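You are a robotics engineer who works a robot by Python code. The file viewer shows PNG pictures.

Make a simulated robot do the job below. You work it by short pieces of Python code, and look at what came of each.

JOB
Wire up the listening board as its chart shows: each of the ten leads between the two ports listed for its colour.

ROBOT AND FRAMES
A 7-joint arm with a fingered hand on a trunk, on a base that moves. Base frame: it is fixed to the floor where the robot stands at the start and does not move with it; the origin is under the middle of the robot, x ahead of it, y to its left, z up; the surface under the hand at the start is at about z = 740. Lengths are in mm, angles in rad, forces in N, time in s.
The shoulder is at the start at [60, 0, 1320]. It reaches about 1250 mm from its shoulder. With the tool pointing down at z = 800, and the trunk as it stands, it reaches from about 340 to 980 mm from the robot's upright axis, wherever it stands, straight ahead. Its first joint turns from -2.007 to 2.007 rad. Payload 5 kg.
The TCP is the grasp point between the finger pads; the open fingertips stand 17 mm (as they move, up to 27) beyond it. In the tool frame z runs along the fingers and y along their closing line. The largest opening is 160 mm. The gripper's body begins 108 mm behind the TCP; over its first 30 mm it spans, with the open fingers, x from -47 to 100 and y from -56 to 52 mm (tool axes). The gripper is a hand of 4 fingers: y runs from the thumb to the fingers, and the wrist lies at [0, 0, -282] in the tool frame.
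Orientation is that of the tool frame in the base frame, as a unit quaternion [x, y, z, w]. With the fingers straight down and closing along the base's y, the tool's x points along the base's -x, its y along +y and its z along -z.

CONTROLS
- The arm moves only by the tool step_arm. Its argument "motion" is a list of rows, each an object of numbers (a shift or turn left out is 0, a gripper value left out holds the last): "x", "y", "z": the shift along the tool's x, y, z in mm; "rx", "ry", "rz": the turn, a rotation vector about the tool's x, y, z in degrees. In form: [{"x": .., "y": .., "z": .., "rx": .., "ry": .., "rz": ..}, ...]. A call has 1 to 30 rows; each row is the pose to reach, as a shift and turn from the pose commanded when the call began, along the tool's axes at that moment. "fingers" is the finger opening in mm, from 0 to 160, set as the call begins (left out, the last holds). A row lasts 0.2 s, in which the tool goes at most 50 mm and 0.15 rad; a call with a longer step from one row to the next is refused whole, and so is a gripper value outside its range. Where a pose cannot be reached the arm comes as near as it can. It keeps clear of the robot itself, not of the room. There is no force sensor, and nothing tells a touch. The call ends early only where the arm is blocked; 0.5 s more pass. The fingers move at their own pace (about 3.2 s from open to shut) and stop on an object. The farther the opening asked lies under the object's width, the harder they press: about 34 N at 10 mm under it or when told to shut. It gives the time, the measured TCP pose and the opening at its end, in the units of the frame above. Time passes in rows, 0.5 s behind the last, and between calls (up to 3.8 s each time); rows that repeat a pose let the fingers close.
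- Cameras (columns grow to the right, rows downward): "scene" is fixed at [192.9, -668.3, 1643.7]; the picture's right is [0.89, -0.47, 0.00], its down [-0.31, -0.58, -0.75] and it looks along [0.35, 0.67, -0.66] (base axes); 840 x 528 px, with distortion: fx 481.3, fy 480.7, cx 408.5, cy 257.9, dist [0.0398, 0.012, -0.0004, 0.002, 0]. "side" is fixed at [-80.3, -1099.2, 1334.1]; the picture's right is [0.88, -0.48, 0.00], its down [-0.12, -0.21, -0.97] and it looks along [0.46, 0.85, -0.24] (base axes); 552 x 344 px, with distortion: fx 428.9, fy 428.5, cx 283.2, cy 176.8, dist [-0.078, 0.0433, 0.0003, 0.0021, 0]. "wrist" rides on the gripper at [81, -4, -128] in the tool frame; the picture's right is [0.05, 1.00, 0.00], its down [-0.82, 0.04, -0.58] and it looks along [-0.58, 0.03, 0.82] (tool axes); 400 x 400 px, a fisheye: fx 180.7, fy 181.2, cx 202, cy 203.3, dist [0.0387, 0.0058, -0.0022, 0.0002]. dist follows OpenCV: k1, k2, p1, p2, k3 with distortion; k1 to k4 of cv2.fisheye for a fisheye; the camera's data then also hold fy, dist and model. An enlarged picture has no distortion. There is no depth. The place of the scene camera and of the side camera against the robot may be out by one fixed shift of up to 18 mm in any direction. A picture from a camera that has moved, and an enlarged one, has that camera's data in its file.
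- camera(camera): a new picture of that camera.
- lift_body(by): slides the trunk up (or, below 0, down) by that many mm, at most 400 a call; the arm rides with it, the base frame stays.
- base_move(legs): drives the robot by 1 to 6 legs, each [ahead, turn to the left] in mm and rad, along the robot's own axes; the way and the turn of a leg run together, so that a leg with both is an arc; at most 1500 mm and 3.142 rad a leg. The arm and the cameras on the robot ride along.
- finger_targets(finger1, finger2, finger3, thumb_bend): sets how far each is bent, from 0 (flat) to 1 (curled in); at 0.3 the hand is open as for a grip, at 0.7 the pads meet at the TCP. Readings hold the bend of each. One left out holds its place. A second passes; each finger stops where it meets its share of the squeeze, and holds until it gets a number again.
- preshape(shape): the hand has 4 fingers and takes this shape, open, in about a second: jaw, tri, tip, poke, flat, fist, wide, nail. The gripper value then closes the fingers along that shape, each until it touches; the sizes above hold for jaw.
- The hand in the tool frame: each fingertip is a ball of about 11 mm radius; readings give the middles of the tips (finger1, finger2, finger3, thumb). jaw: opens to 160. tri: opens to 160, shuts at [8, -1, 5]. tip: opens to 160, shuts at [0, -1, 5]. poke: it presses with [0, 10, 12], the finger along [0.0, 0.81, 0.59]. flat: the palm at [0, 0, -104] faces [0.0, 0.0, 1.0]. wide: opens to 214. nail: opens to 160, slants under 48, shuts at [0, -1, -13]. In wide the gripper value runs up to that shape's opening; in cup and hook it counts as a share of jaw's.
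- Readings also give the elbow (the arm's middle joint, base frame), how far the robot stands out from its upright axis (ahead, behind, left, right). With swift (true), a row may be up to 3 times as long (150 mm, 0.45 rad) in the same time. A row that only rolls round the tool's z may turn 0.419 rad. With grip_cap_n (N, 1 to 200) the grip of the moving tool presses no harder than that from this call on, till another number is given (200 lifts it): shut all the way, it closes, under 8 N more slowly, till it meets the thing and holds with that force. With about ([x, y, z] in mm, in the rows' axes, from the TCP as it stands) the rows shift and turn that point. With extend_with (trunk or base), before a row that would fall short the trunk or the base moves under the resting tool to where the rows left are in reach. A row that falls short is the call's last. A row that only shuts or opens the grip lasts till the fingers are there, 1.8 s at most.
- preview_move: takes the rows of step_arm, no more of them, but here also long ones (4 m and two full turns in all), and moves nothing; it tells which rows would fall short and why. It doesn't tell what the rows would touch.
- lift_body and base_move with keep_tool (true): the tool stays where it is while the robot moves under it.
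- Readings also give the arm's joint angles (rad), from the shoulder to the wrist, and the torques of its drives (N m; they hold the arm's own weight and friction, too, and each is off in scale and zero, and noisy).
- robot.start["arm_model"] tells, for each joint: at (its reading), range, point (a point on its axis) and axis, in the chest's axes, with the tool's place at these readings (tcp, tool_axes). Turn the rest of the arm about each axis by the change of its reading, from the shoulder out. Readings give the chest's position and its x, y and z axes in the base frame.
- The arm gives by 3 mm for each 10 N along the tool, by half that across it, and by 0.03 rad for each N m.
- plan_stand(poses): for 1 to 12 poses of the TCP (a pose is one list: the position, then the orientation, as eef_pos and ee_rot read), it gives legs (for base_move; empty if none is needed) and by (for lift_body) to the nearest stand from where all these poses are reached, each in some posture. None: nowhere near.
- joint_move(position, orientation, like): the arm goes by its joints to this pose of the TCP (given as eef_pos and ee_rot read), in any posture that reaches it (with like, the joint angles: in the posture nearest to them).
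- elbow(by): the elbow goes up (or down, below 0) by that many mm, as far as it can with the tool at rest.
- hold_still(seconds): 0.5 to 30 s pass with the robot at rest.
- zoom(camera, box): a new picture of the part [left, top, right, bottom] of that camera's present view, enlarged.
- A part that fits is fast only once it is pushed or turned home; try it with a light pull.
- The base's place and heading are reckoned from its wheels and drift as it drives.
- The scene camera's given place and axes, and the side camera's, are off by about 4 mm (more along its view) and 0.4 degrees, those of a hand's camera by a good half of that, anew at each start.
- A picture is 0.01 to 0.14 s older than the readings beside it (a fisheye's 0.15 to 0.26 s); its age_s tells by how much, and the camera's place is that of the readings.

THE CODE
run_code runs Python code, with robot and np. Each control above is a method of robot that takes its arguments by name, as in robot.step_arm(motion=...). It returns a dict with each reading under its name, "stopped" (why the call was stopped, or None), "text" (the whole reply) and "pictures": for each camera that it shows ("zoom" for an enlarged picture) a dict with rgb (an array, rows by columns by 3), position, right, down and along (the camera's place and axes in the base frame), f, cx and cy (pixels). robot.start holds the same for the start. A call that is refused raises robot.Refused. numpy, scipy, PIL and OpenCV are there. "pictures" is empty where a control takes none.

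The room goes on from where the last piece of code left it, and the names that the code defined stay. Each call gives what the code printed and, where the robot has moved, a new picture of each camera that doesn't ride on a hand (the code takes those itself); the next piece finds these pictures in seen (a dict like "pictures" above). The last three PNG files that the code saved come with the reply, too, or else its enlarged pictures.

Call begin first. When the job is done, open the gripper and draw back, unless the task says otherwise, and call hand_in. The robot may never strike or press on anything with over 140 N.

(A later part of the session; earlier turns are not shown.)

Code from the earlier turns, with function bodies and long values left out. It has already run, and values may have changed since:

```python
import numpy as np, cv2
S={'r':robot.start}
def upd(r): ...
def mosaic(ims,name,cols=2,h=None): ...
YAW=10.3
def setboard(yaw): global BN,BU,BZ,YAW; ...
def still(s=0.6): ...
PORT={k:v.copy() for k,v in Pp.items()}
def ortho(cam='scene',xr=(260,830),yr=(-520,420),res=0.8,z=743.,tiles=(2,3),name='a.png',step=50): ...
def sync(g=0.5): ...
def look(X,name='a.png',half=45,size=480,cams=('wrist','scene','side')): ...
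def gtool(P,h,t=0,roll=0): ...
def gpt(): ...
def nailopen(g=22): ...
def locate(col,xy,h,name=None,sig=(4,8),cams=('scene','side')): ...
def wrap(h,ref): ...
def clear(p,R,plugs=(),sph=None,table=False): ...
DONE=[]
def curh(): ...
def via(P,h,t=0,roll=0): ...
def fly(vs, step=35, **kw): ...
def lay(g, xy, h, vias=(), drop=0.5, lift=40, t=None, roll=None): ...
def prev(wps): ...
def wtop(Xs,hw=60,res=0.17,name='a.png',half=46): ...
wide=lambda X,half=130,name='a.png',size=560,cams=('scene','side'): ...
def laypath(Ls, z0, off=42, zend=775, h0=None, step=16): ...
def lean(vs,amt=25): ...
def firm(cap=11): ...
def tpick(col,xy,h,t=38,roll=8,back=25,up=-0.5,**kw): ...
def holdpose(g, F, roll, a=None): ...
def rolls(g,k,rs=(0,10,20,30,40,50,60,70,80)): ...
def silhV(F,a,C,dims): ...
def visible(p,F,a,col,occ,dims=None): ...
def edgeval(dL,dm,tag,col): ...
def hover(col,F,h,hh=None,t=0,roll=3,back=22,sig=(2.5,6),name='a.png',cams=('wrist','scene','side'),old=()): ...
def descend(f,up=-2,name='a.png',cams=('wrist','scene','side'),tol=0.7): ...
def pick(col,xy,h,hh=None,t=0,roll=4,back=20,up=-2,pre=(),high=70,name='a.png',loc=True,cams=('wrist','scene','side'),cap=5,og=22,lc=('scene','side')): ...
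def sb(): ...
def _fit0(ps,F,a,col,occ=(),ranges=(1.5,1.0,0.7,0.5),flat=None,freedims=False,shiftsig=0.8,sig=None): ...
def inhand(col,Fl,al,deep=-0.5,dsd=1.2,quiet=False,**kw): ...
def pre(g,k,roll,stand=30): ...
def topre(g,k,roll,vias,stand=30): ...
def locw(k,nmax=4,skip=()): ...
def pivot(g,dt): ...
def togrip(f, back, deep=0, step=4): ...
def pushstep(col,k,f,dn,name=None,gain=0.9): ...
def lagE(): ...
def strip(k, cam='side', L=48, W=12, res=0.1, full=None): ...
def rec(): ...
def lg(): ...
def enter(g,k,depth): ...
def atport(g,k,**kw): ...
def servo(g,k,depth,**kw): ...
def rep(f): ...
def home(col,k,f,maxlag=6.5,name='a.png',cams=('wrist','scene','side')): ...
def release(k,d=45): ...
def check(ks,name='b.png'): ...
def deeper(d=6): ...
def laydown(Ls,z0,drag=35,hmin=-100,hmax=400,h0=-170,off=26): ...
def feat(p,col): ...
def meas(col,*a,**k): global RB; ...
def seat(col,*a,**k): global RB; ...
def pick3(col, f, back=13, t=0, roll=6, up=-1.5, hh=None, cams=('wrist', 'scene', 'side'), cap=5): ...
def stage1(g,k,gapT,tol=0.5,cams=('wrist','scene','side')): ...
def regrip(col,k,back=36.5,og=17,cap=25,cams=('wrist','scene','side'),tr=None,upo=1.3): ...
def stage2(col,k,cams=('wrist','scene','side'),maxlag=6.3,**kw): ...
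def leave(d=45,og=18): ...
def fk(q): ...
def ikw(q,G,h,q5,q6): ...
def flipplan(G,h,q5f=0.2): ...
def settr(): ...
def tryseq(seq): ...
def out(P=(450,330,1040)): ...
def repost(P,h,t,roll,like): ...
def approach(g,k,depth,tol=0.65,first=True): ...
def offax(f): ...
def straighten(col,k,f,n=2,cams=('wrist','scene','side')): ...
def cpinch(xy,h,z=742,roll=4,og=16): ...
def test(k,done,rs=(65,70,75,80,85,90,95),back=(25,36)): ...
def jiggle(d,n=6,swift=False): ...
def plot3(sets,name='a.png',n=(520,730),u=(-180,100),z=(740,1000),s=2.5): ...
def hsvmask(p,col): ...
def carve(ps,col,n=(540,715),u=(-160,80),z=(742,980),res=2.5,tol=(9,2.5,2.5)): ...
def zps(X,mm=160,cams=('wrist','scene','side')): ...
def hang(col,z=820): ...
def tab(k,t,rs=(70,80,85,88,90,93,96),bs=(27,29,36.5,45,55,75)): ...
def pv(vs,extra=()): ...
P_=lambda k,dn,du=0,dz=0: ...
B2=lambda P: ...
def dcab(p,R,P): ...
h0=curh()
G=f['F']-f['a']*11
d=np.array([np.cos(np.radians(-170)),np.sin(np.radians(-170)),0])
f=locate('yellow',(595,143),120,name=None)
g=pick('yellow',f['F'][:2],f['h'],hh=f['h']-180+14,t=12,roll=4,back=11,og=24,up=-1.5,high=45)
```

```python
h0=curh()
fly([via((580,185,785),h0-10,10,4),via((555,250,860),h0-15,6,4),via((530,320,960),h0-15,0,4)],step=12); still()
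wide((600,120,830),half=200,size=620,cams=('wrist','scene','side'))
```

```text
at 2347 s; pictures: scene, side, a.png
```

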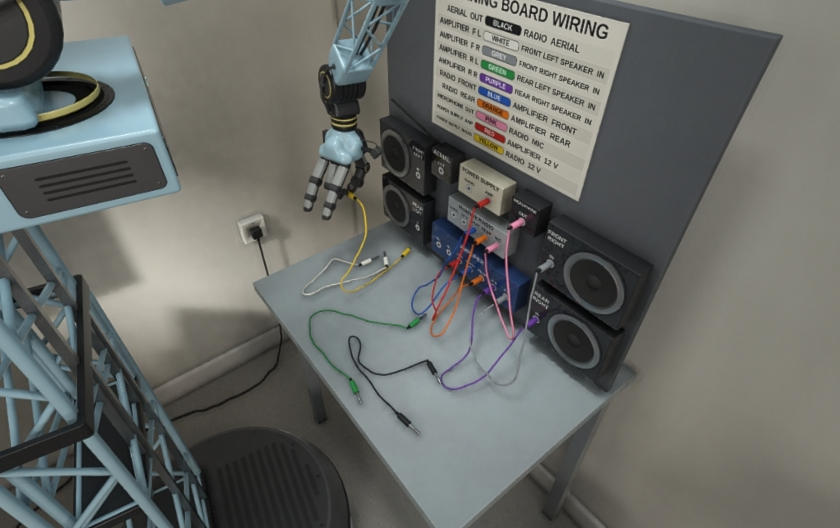

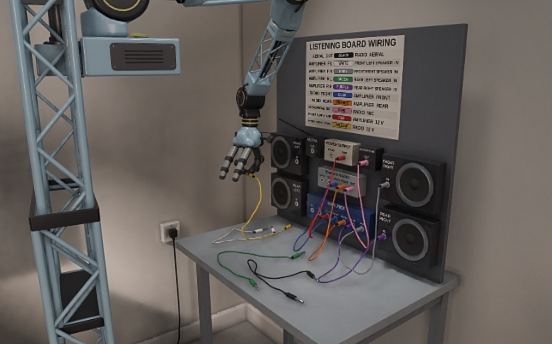

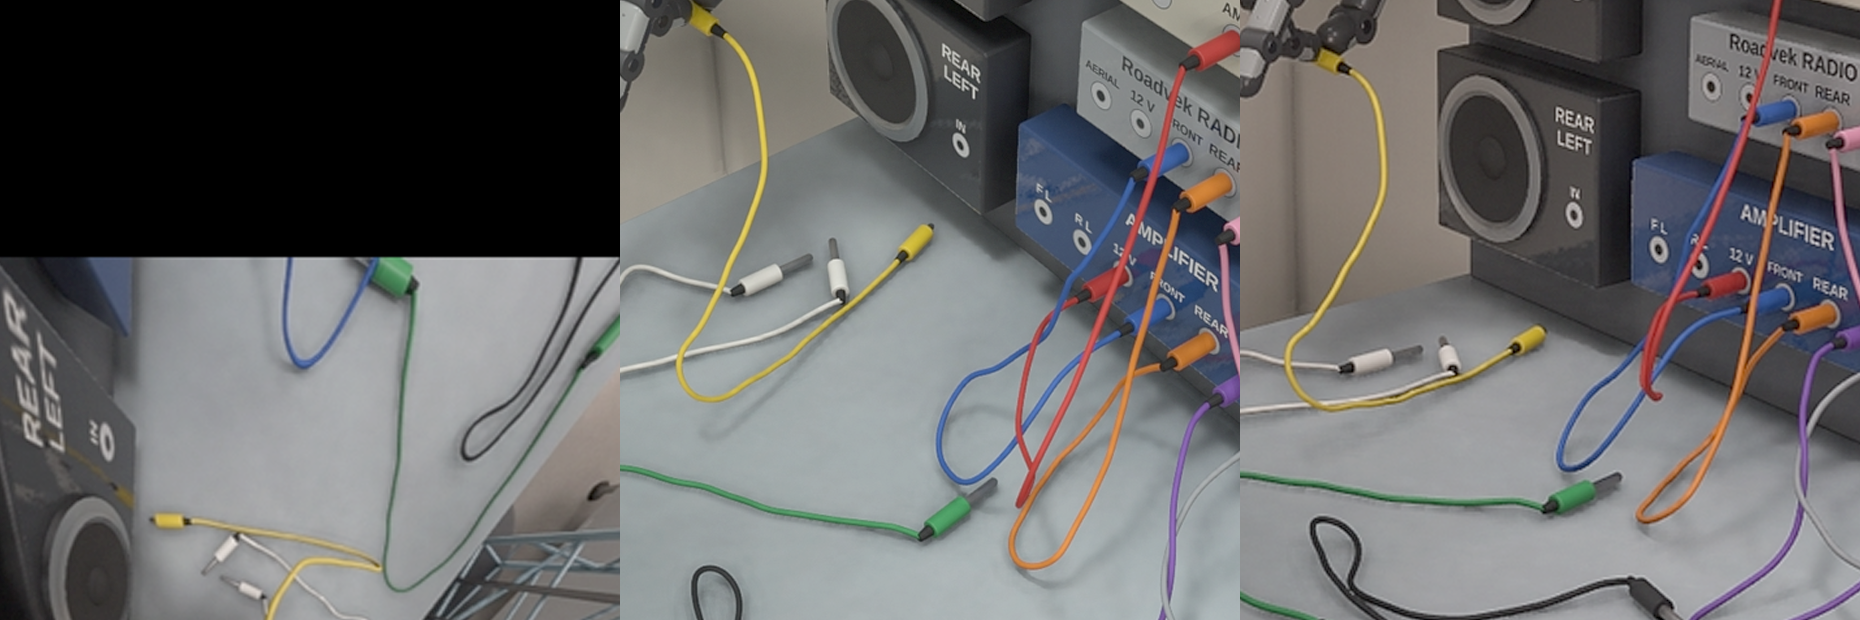

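```python
vs=[via((480,230,1020),-20,0,4),via((440,170,1060),50,0,4),via((420,150,1060),110,0,4)]
print(pv(vs+[via((430,140,950),165,0,4),via((530,140,760),165,0,4)]))
fly(vs,step=16); still(); print(S['r']['joint angles'],S['r']['elbow'])
wide((520,200,830),half=220,size=620,cams=('scene','side'))
```

```text
every row is in reach
[-0.007, 0.944, 0.394, 2.443, 0.857, -0.415, -0.939] [487.3, 21.9, 1775.0]
at 2359 s; pictures: scene, side, a.png
```

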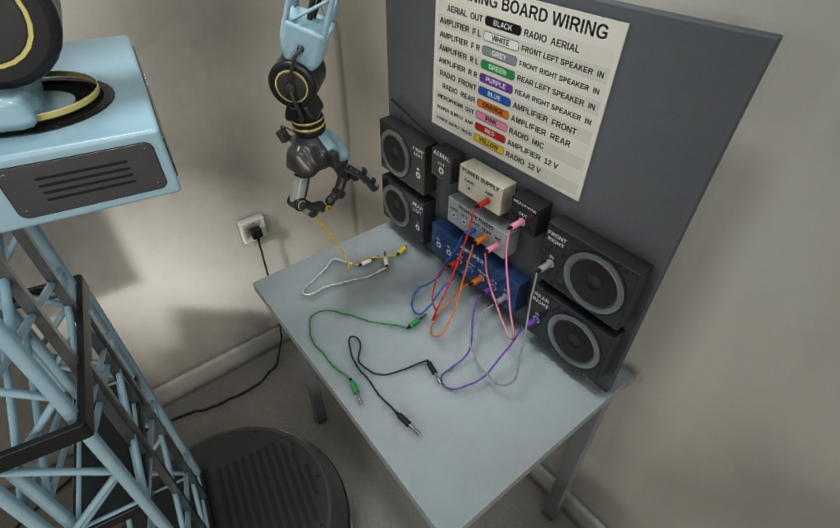

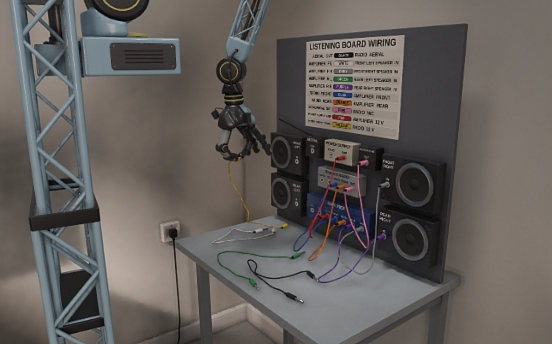

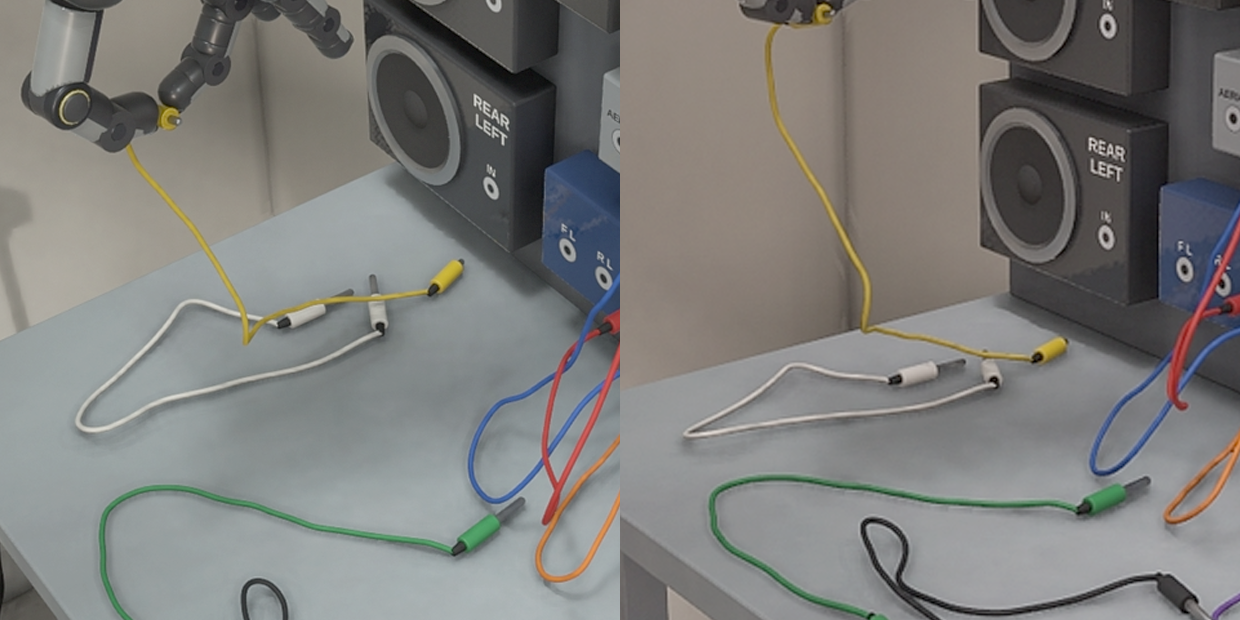

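```python
fly([via((500,200,1180),140,0,4),via((590,215,1300),165,0,4),via((625,185,1320),165,0,4)],step=16); upd(robot.hold_still(seconds=3)); sync(1); print(S['r']['joint angles'],S['r']['elbow'],clear(*S['cmd'],DONE))
C,e=hang('yellow'); print(C,e)
wide((590,190,830),half=160,size=560,cams=('scene','side'))
```

```text
[-0.661, 0.52, -0.454, 2.007, 0.464, 0.674, -1.408] [293.9, 156.6, 1934.4] (np.float64(45.8307370653489), 'f3')
[575.6 198.  795.4] [0.5079446065664083, 0.5079446065665688]
at 2371 s; pictures: scene, side, a.png
```

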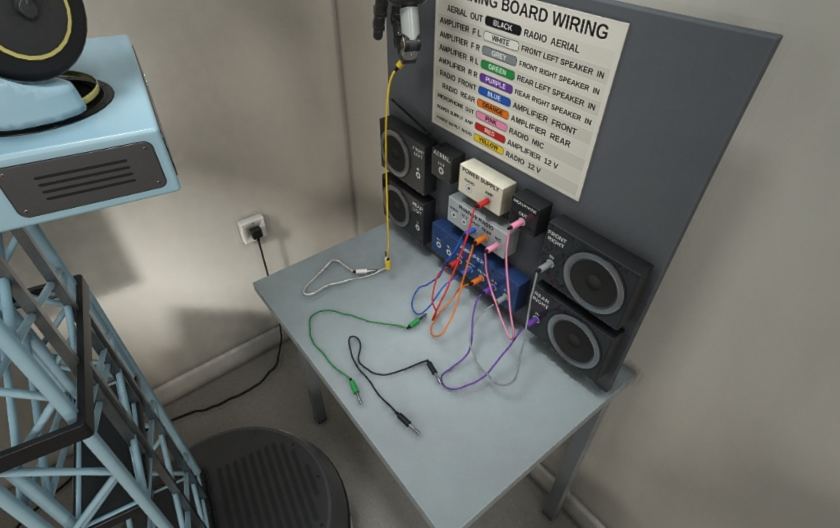

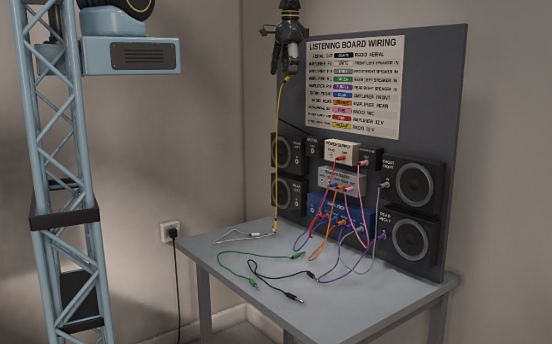

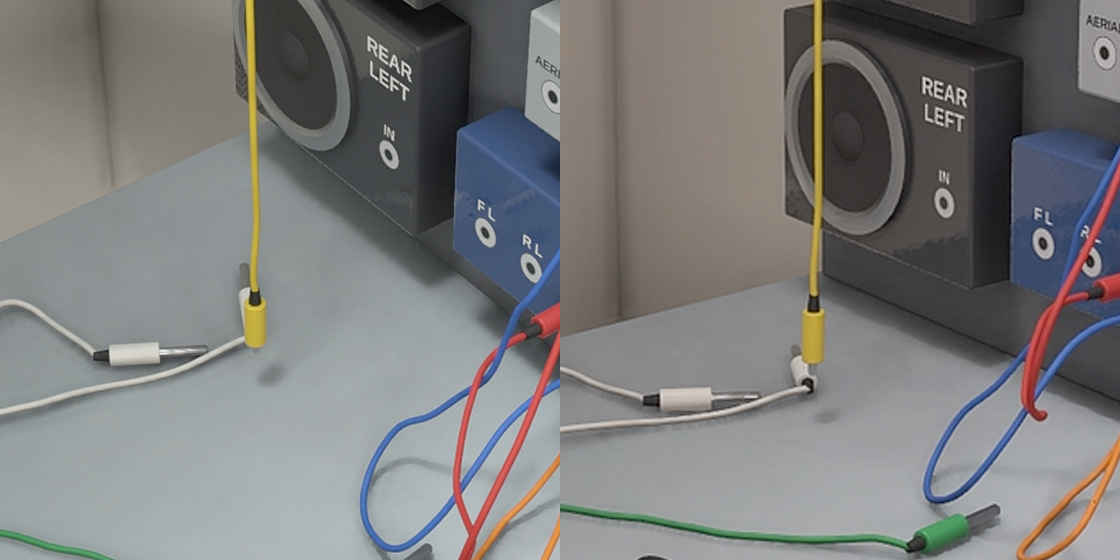

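```python
P0=gpt()+np.array([598,180,741+24.5])-C; print(P0,clear(*gtool(P0,165,0,4),DONE))
fly([via(P0+[0,0,22],165,0,4)],step=6); upd(robot.hold_still(seconds=1.5)); fly([via(P0+[0,0,2],165,0,4)],step=6)
d=np.array([-1,0.0,0])
vs=lean([via(P0+d*s+[0,0,z],165,0,4) for s,z in ((50,-7),(100,-26),(155,-65),(215,-140))]); print(pv(vs))
fly(vs,step=16); still(); print(gpt(),S['r']['joint angles'])
wide((490,180,850),half=200,size=620,cams=('scene','side'))
```

```text
[ 645.6  168.4 1292. ] (np.float64(26.977740703335826), 'f3')
every row is in reach
[ 430.6  168.4 1152. ] [-0.37, 0.651, 0.012, 2.428, 0.796, 0.087, -1.726]
at 2381 s; pictures: scene, side, a.png
```

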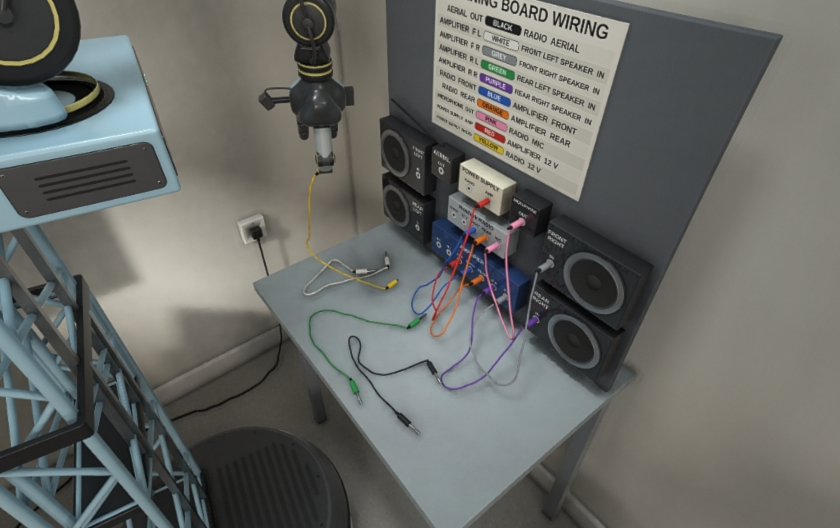

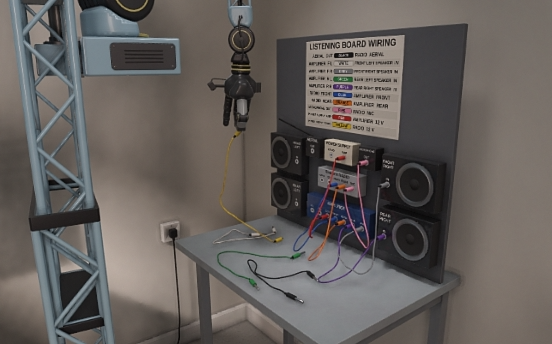

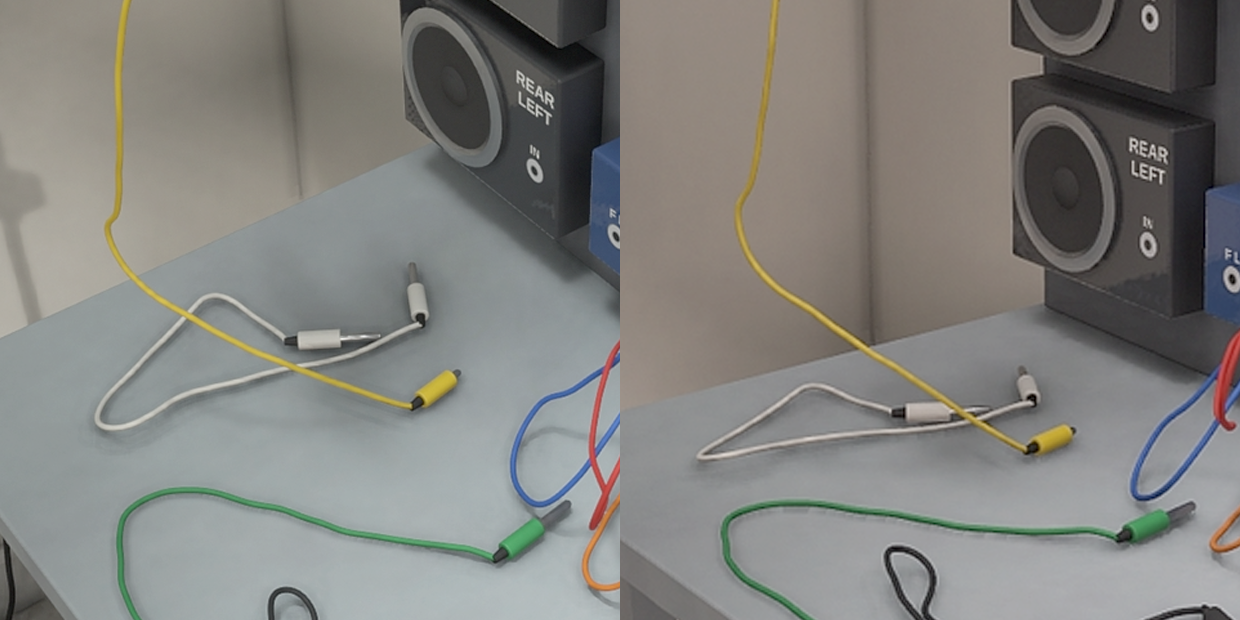

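```python
fly(lean([via((425,145,1020),165,0,4),via((455,125,900),168,0,4),via((500,115,800),170,0,4)]),step=16); still()
g['hh']=curh(); g['ph']=g['hh']+180; print(g['al'],g['tilt'])
lay(g,(535,110),350,[],drop=0.5,t=6)
fly([via((480,120,950),120,0,4),via((450,200,1040),60,0,6)],step=30); still()
repost((450,240,1040),0,15,10,like=[0,1.1,0.3,2.2,0.8,-0.8,0.5])
ortho(yr=(-450,470),name='a.png');
```

```text
[-1.  -0.  -0.2] -10.75214803648564
(array([-0.5,  0.5, -0.5]), array([-0.1,  0.1, -0. ])) [511.7, 101.3, 1707.9] [-0.175, 1.108, 0.572, 2.288, 1.183, -0.848, 0.85]
at 2404 s; pictures: scene, side, a.png
```

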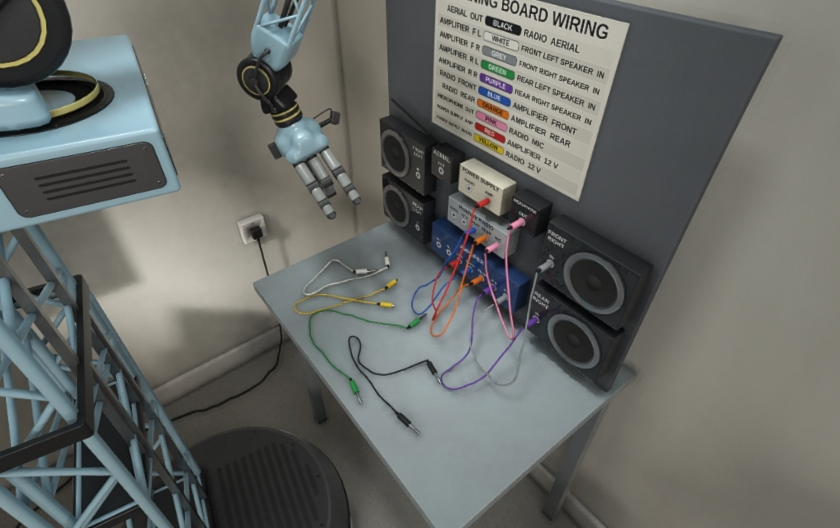

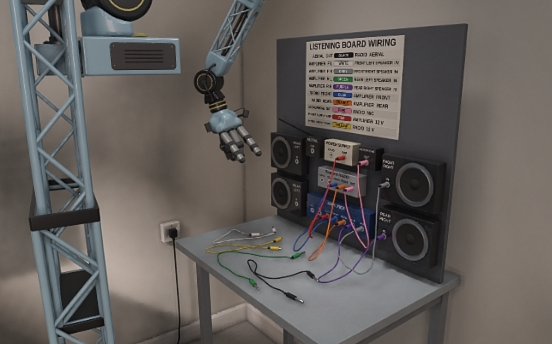

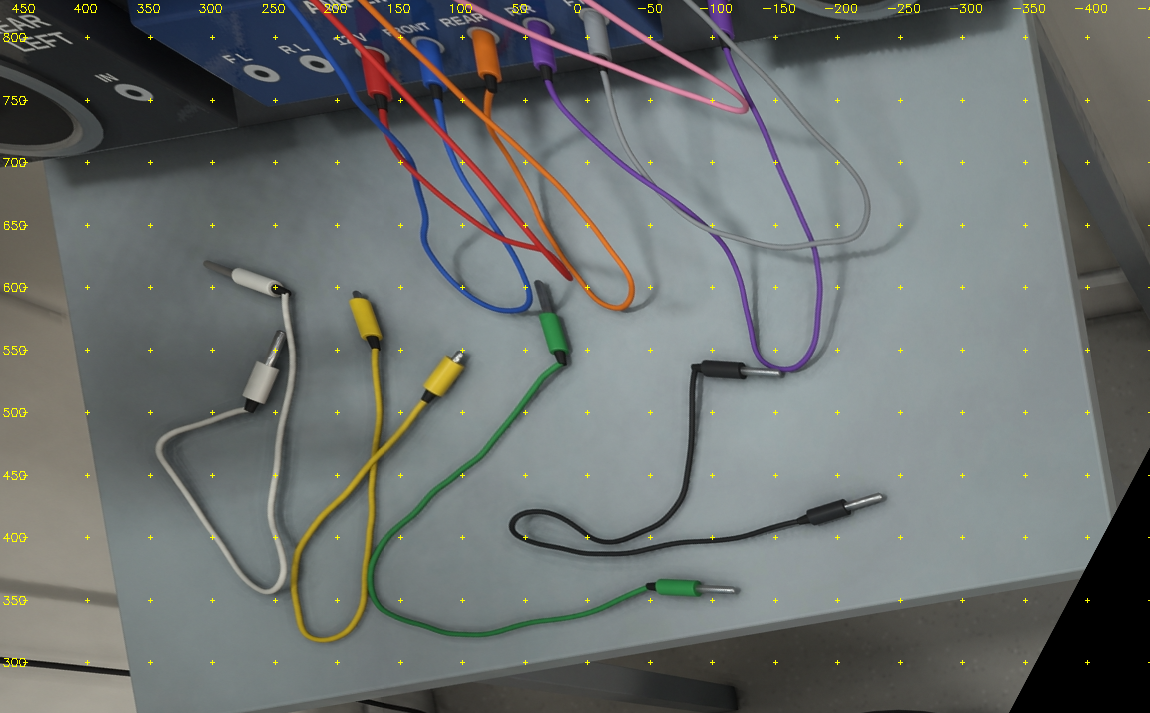

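```python
k='r12'
g=tpick('yellow',(539,106),-38,back=25,roll=8,t=39,pre=[via((490,150,920),-35,35,8)]); print(g['txt'],S['r']['joint angles'],S['r']['elbow'])
T=g['tilt']; tab(k,T,rs=(70,75,80,85,90,93))
```

```text
yellow F [540.2 103.5 746. ] h -37.2 e -0.0 q ['59/84', '56/84'] sh [] sd [0.1 0.2 0.1 0.5 0.2]
yellow F [540.2 103.5 746. ] h -37.2 e -0.0 q ['68/80', '60/84', '55/84'] sh [-0.5 -0.3  0.1] sd [0.1 0.2 0.1 0.2 0.2]
descend  [ 0.3  0.9 -0.4] 60/83 [-0.  -0.3  0.1] 65/83
t 2416.4 [0.1, 0.74, 0.08, 0.59] [[116, -10], [12, -11], [118, -9], [-18, -13]]
inhand: back 25.1 deep -0.3 lat -1.5 tilt 39.3 yaw 1.0 q 51/60 29/53 26/48 F [539.  104.  755.7]
t 2419.5 [0.0, 0.74, 0.01, 0.59] [[126, -16], [12, -11], [124, -14], [-18, -14]]
inhand: back 24.9 deep -0.3 lat -1.5 tilt 39.1 yaw 0.8 q 52/60 32/53 27/50 F [538.9 104.2 755.9]
back 24.9 deep -0.3 lat -1.5 tilt 39.1 yaw 0.8 q 52/60 32/53 27/50 [-0.232, 1.73, 0.328, 1.737, 0.976, -1.143, 1.477] [531.3, 125.7, 1401.3]
70 ['2 f1', '4 f1', '12 f1', '20 f1', '29 f3', '37 f2']
75 ['2 f1', '4 f1', '12 f1', '20 f1', '30 f1', '38 f2']
80 ['2 f1', '4 f1', '12 f1', '20 f1', '30 f1', '39 f2']
85 ['2 f1', '4 f1', '12 f1', '20 f1', '30 f1', '40 f2']
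90 ['2 f1', '4 f1', '12 f1', '20 f1', '30 f1', '41 thumb']
93 ['5 f1', '7 f1', '13 f1', '21 f1', '31 f1', '40 thumb']
at 2420 s; pictures: scene, side, a.png
```

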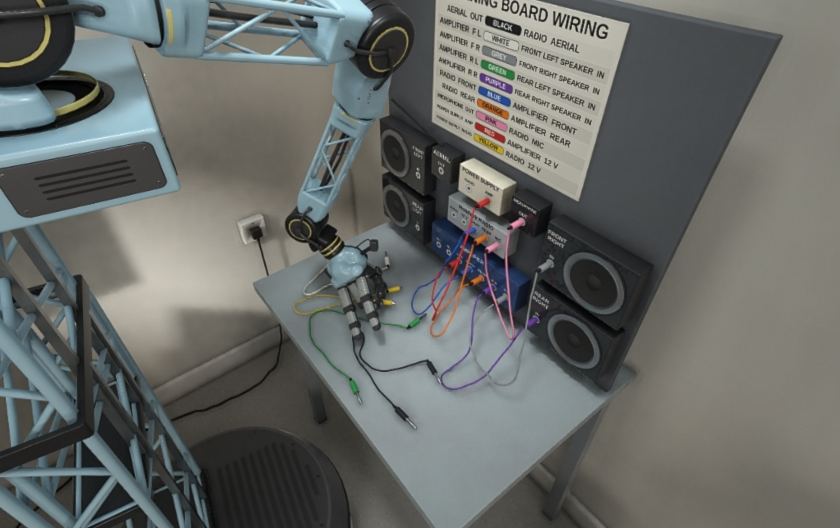

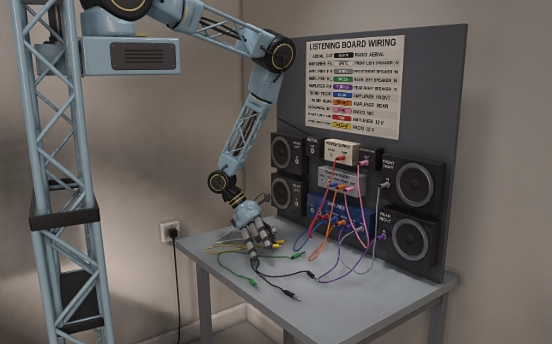

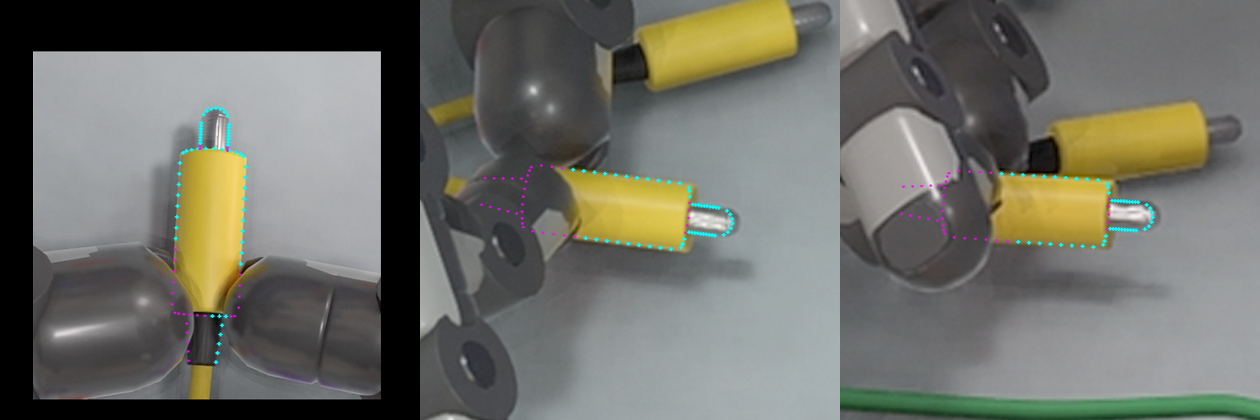

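```python
vs=[via((525,125,800),-25,T,28),via((555,130,880),0,T,58),via((600,105,960),YAW,T,76)]
print(pv(vs,[pre(g,k,76,22),pre(g,k,76,-8)]))
topre(g,k,76,vs,stand=20); g=atport(g,k,sig=(1.5,6)); wide(PORT[k]-BN*120-BZ*110+BU*60,half=200,size=600,name='b.png'); print(S['r']['elbow'],S['r']['joint angles'])
```

```text
every row is in reach
tip [-20.1  -2.6  -0.7] front [-29.5  -2.8  -0.6] dir u 1.3 z -0.5 | back 25.3 deep -1.1 lat -1.3 tilt 37.6 yaw 0.1 q 58/60 47/52 37/50 ['r12', 'rAer', 'psR', 'aRL', 0.05]
[488.2, 256.2, 1488.7] [-0.541, 1.548, 0.005, 1.756, 1.225, -1.431, 0.297]
at 2427 s; pictures: scene, side, a.png, b.png
```

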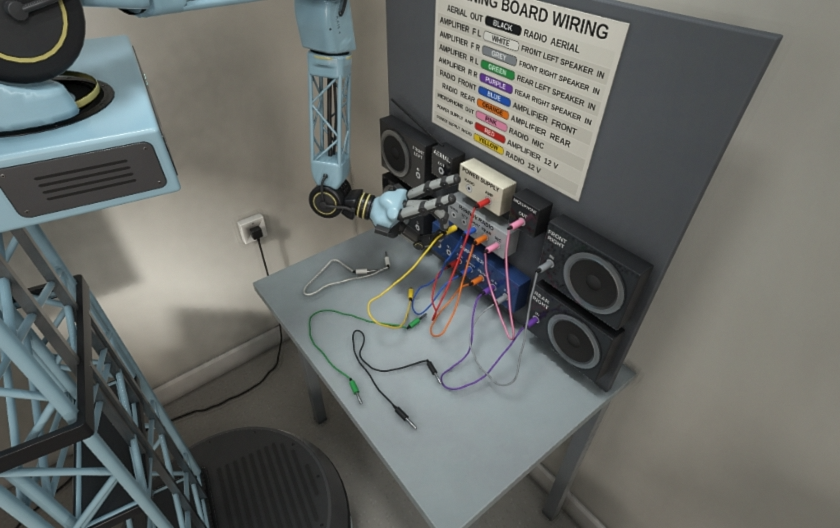

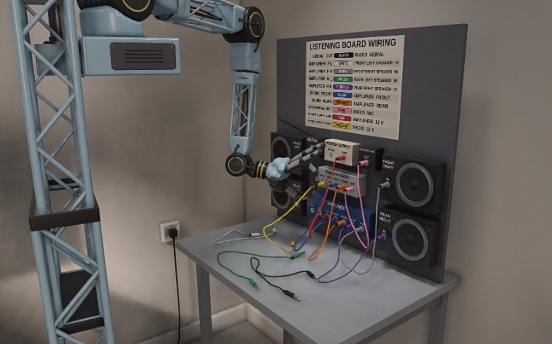

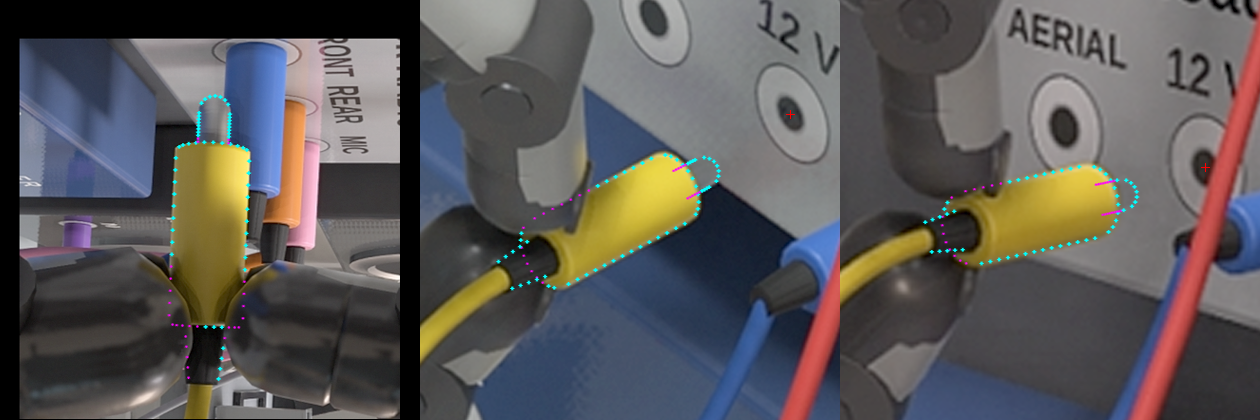

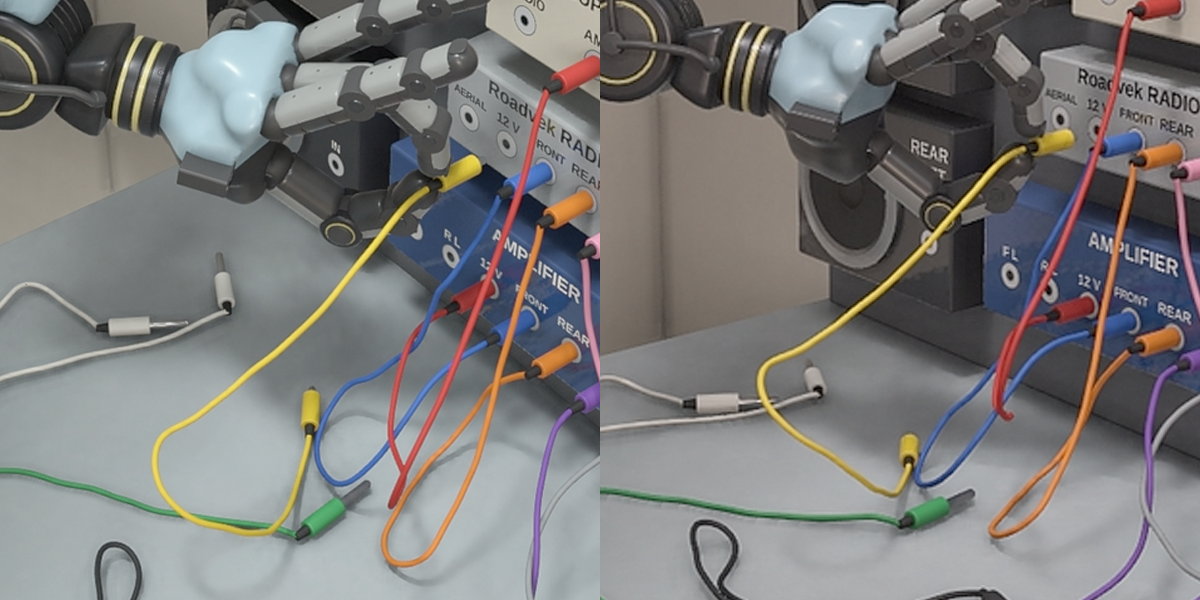

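```python
f=stage1(g,k,2.5); rep(f); print(clear(*f['hand'],DONE)); mosaic([strip(k,'side'),strip(k,'scene')],'b.png',2)
```

```text
tip [-4.4  1.7  0.3] front [-13.9   1.3   0.3] dir u 1.9 z 0.3 | back 25.3 deep -1.5 lat -1.4 tilt 36.2 yaw 0.1 q 58/62 42/51 47/55 ['rAer', 'psR', 0.01]
tip [-1.3  0.2  0.1] front [-10.8   0.    0. ] dir u 0.9 z 0.3 | back 25.3 deep -1.5 lat -1.3 tilt 36.2 yaw 0.0 q 55/59 46/54 44/54 ['rAer', 'psR', 0.01]
tip [ 1.4  0.3 -0. ] front [-8.1 -0.1 -0. ] dir u 2.5 z 0.1 | back 25.2 deep -1.7 lat -1.4 tilt 34.7 yaw -0.5 q 54/55 40/47 34/43 ['rAer', 0.0]
lag [-1.7 -0.8 -0.2]
tip [ 3.1  0.4 -0.1] front [-6.4  0.2 -0.1] dir u 1.3 z 0.5 | back 24.6 deep -0.8 lat -1.4 tilt 35.6 yaw 0.1 q 49/50 36/43 26/42 ['rAer', 0.01]
seat: gap0 7.2 front [-6.7 -0.2  0. ] dir 2.4 1.0 46/47 42/47 31/44 grip [-31.1   1.6   1.8]
seat: gap0 5.2 front [-5.  -0.1  0.1] dir 1.8 1.1 40/42 38/45 34/46 grip [-29.4   1.8   2. ]
   back 24.4 lag [-3.2  0.3 -0.8] dT [-1.5 -4.8 -2.1 -3.8 -1.7 -0.8 -0. ]
seat: gap0 4.2 front [-4.1 -0.3  0.1] dir 2.0 1.2 39/39 39/43 30/44 grip [-28.2   0.6   1.7]
   back 24.1 lag [-4.1  0.1  0.1] dT [-1.5 -5.8 -2.2 -5.8 -2.3 -0.7  0.1]
   back 24.1 lag [-4.1  0.1  0.1] dT [-1.5 -5.8 -2.2 -5.8 -2.3 -0.7  0.1]
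(np.float64(2.04477558615622), 'f1')
at 2438 s; pictures: scene, side, a.png, b.png
```

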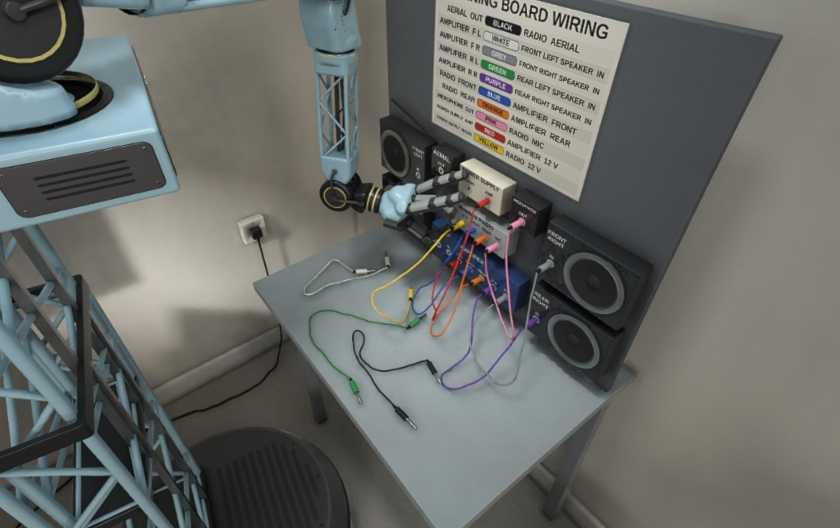

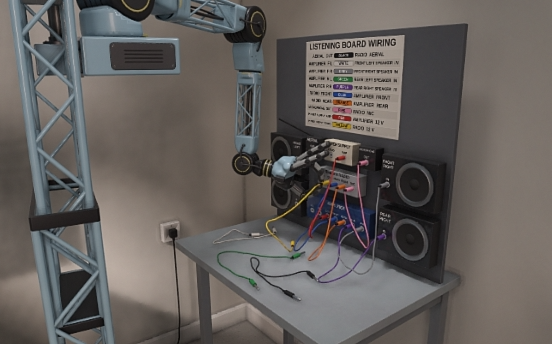

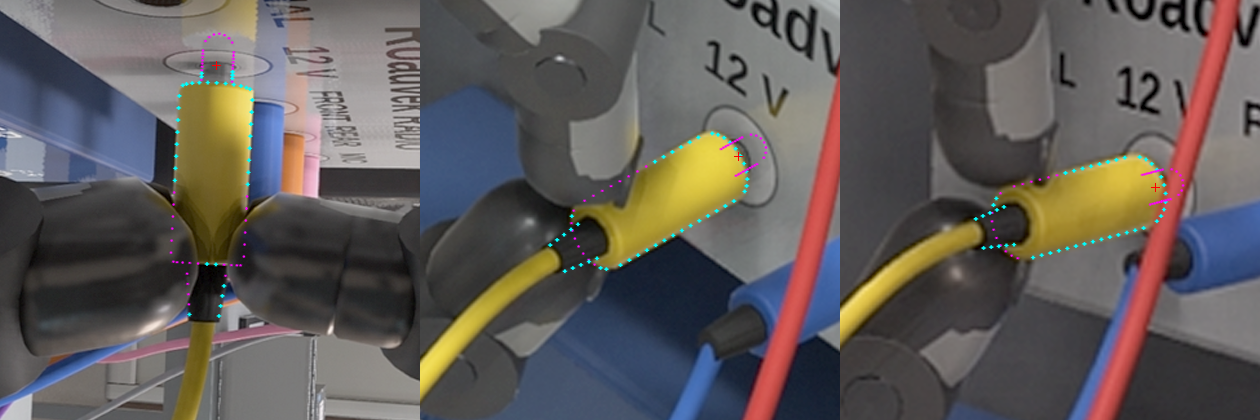

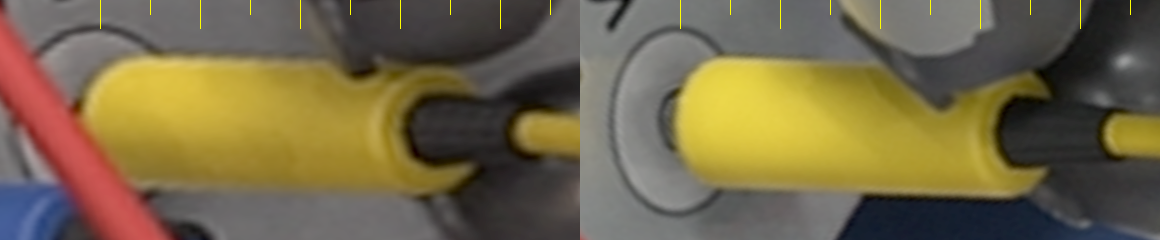

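```python
f=stage2('yellow',k); print(clear(*f['hand'],DONE))
```

```text
seat: gap0 4.0 front [-4.  -0.3  0.2] dir 2.0 1.1 53/59 43/48 40/55 grip [-26.8   0.4   1.4]
seat: gap0 3.5 front [-3.7 -0.1  0.1] dir 1.7 1.1 47/59 42/47 38/55 grip [-40.1  -2.2   0.4]
seat: gap0 4.0 front [-3.9 -0.2  0.1] dir 1.8 0.9 54/61 41/48 44/55 grip [-39.8   0.2   0.5]
seat: gap0 3.5 front [-3.7 -0.1 -0.1] dir 1.4 0.9 52/57 37/49 42/55 grip [-40.   -0.6   0.2]
seat: gap0 3.8 front [-3.8 -0.1 -0.2] dir 2.5 1.9 39/41 43/46 33/46 grip [-40.1  -0.7  -0.1]
   back 36.3 lag [-0.1  0.1 -0.3] dT [ 1.8 -2.  -0.  -1.  -0.4 -0.5  0. ]
seat: gap0 2.8 front [-3.5  0.3 -0.2] dir 1.3 1.4 37/37 41/46 29/48 grip [-40.3   1.5   0.5]
seat: gap0 3.5 front [-3.7  0.1 -0.1] dir 2.1 0.0 39/42 43/45 26/46 grip [-40.1  -0.2   1.4]
seat: gap0 3.8 front [-3.7  0.2  0. ] dir 1.2 0.4 38/38 43/46 32/47 grip [-40.3   0.7   1.3]
   back 36.5 lag [-2.8 -0.7 -0.9] dT [ 0.2 -5.2 -1.7 -3.1 -1.6 -0.7  0.2]
seat: gap0 3.5 front [-3.5  0.1 -0. ] dir 1.5 0.4 40/42 44/46 31/47 grip [-40.    0.3   1.2]
   back 36.4 lag [-4.7 -1.1 -1. ] dT [ 0.9 -7.  -2.4 -4.4 -2.4 -1.1  0.1]
seat: gap0 2.0 front [-1.8  0.1  0.1] dir 1.4 1.2 37/37 42/46 32/48 grip [-38.4   1.2   0.9]
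   back 36.6 lag [-4.9  0.5 -1.5] dT [ 0.6 -5.3 -2.7 -3.8 -1.8 -1.   0.1]
seat: gap0 1.0 front [0.6 0.3 0.2] dir 0.5 0.8 26/26 29/34 29/35 grip [-37.    1.6   1.2]
   back 37.6 lag [-4.3  0.5 -0.2] dT [-0.4 -6.9 -2.8 -4.2 -2.3 -1.1  0.1]
seat: gap0 1.0 front [0.6 0.3 0.1] dir 0.6 0.9 26/26 30/35 30/36 grip [-36.9   1.5   0.9]
   back 37.5 lag [-6.4  0.3 -0.4] dT [-0.2 -8.  -3.5 -6.7 -3.2 -1.   0.2]
(np.float64(11.5544409772873), 'f1')
at 2459 s; pictures: scene, side, a.png, b.png
```

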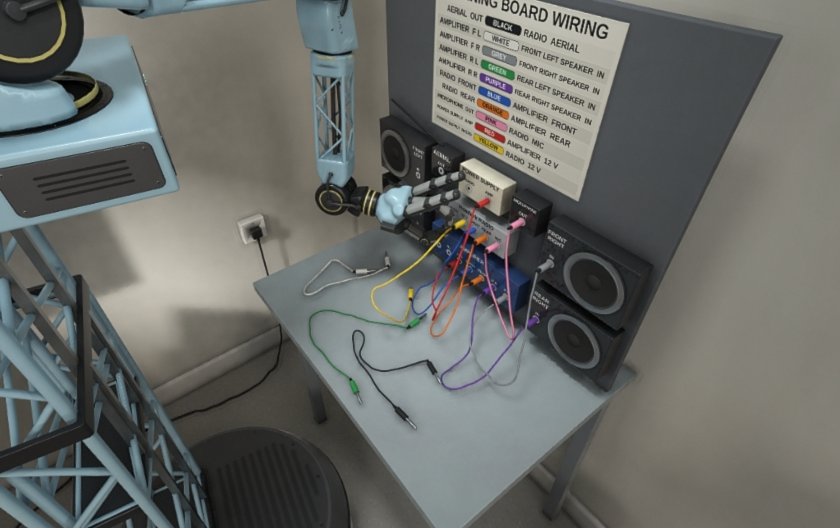

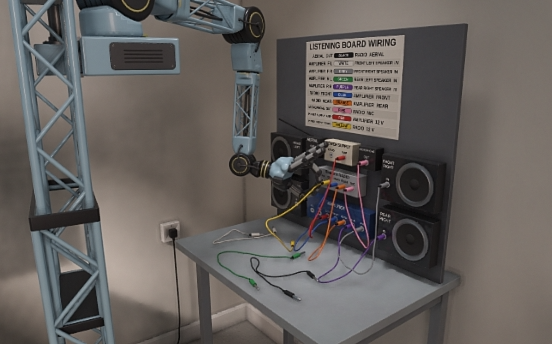

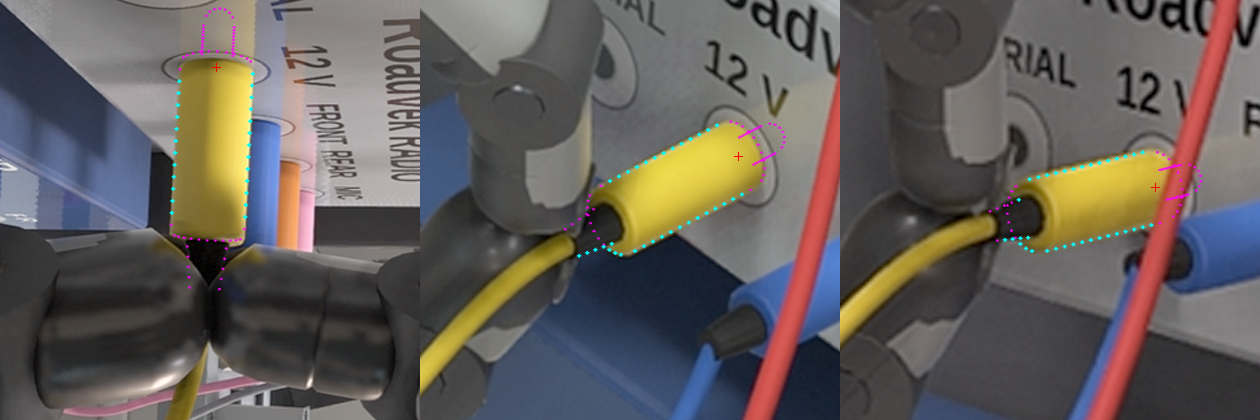

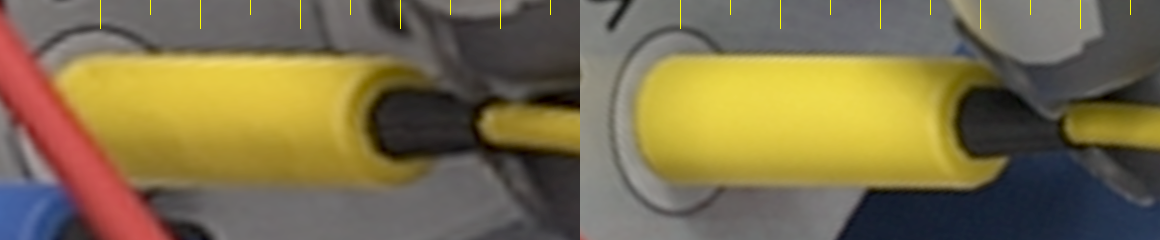

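```python
release(k); out((480,230,1040)); check(['r12','rF'],'c.png')
ps=zps((570,80,840),210)
Py=carve(ps,'yellow',n=(420,700),u=(-120,120),z=(742,980),tol=(3,2,2)); Pb=carve(ps,'blue',n=(520,675),z=(742,900),tol=(3,2,2)); Pg=carve(ps,'green',n=(420,675),z=(740,800),tol=(3,2,2))
plot3([(Pb,(0,60,255)),(Py,(200,170,0)),(Pg,(0,150,0))],n=(440,730),u=(-140,100),s=2.2)
wide((570,90,790),half=130,size=600,cams=('wrist','scene','side'),name='b.png')
```

```text
[508.7, 80.7, 1724.0] [-0.127, 1.072, 0.545, 2.22, 1.335, -0.724, 0.639]
at 2472 s; pictures: scene, side, c.png, a.png, b.png
```

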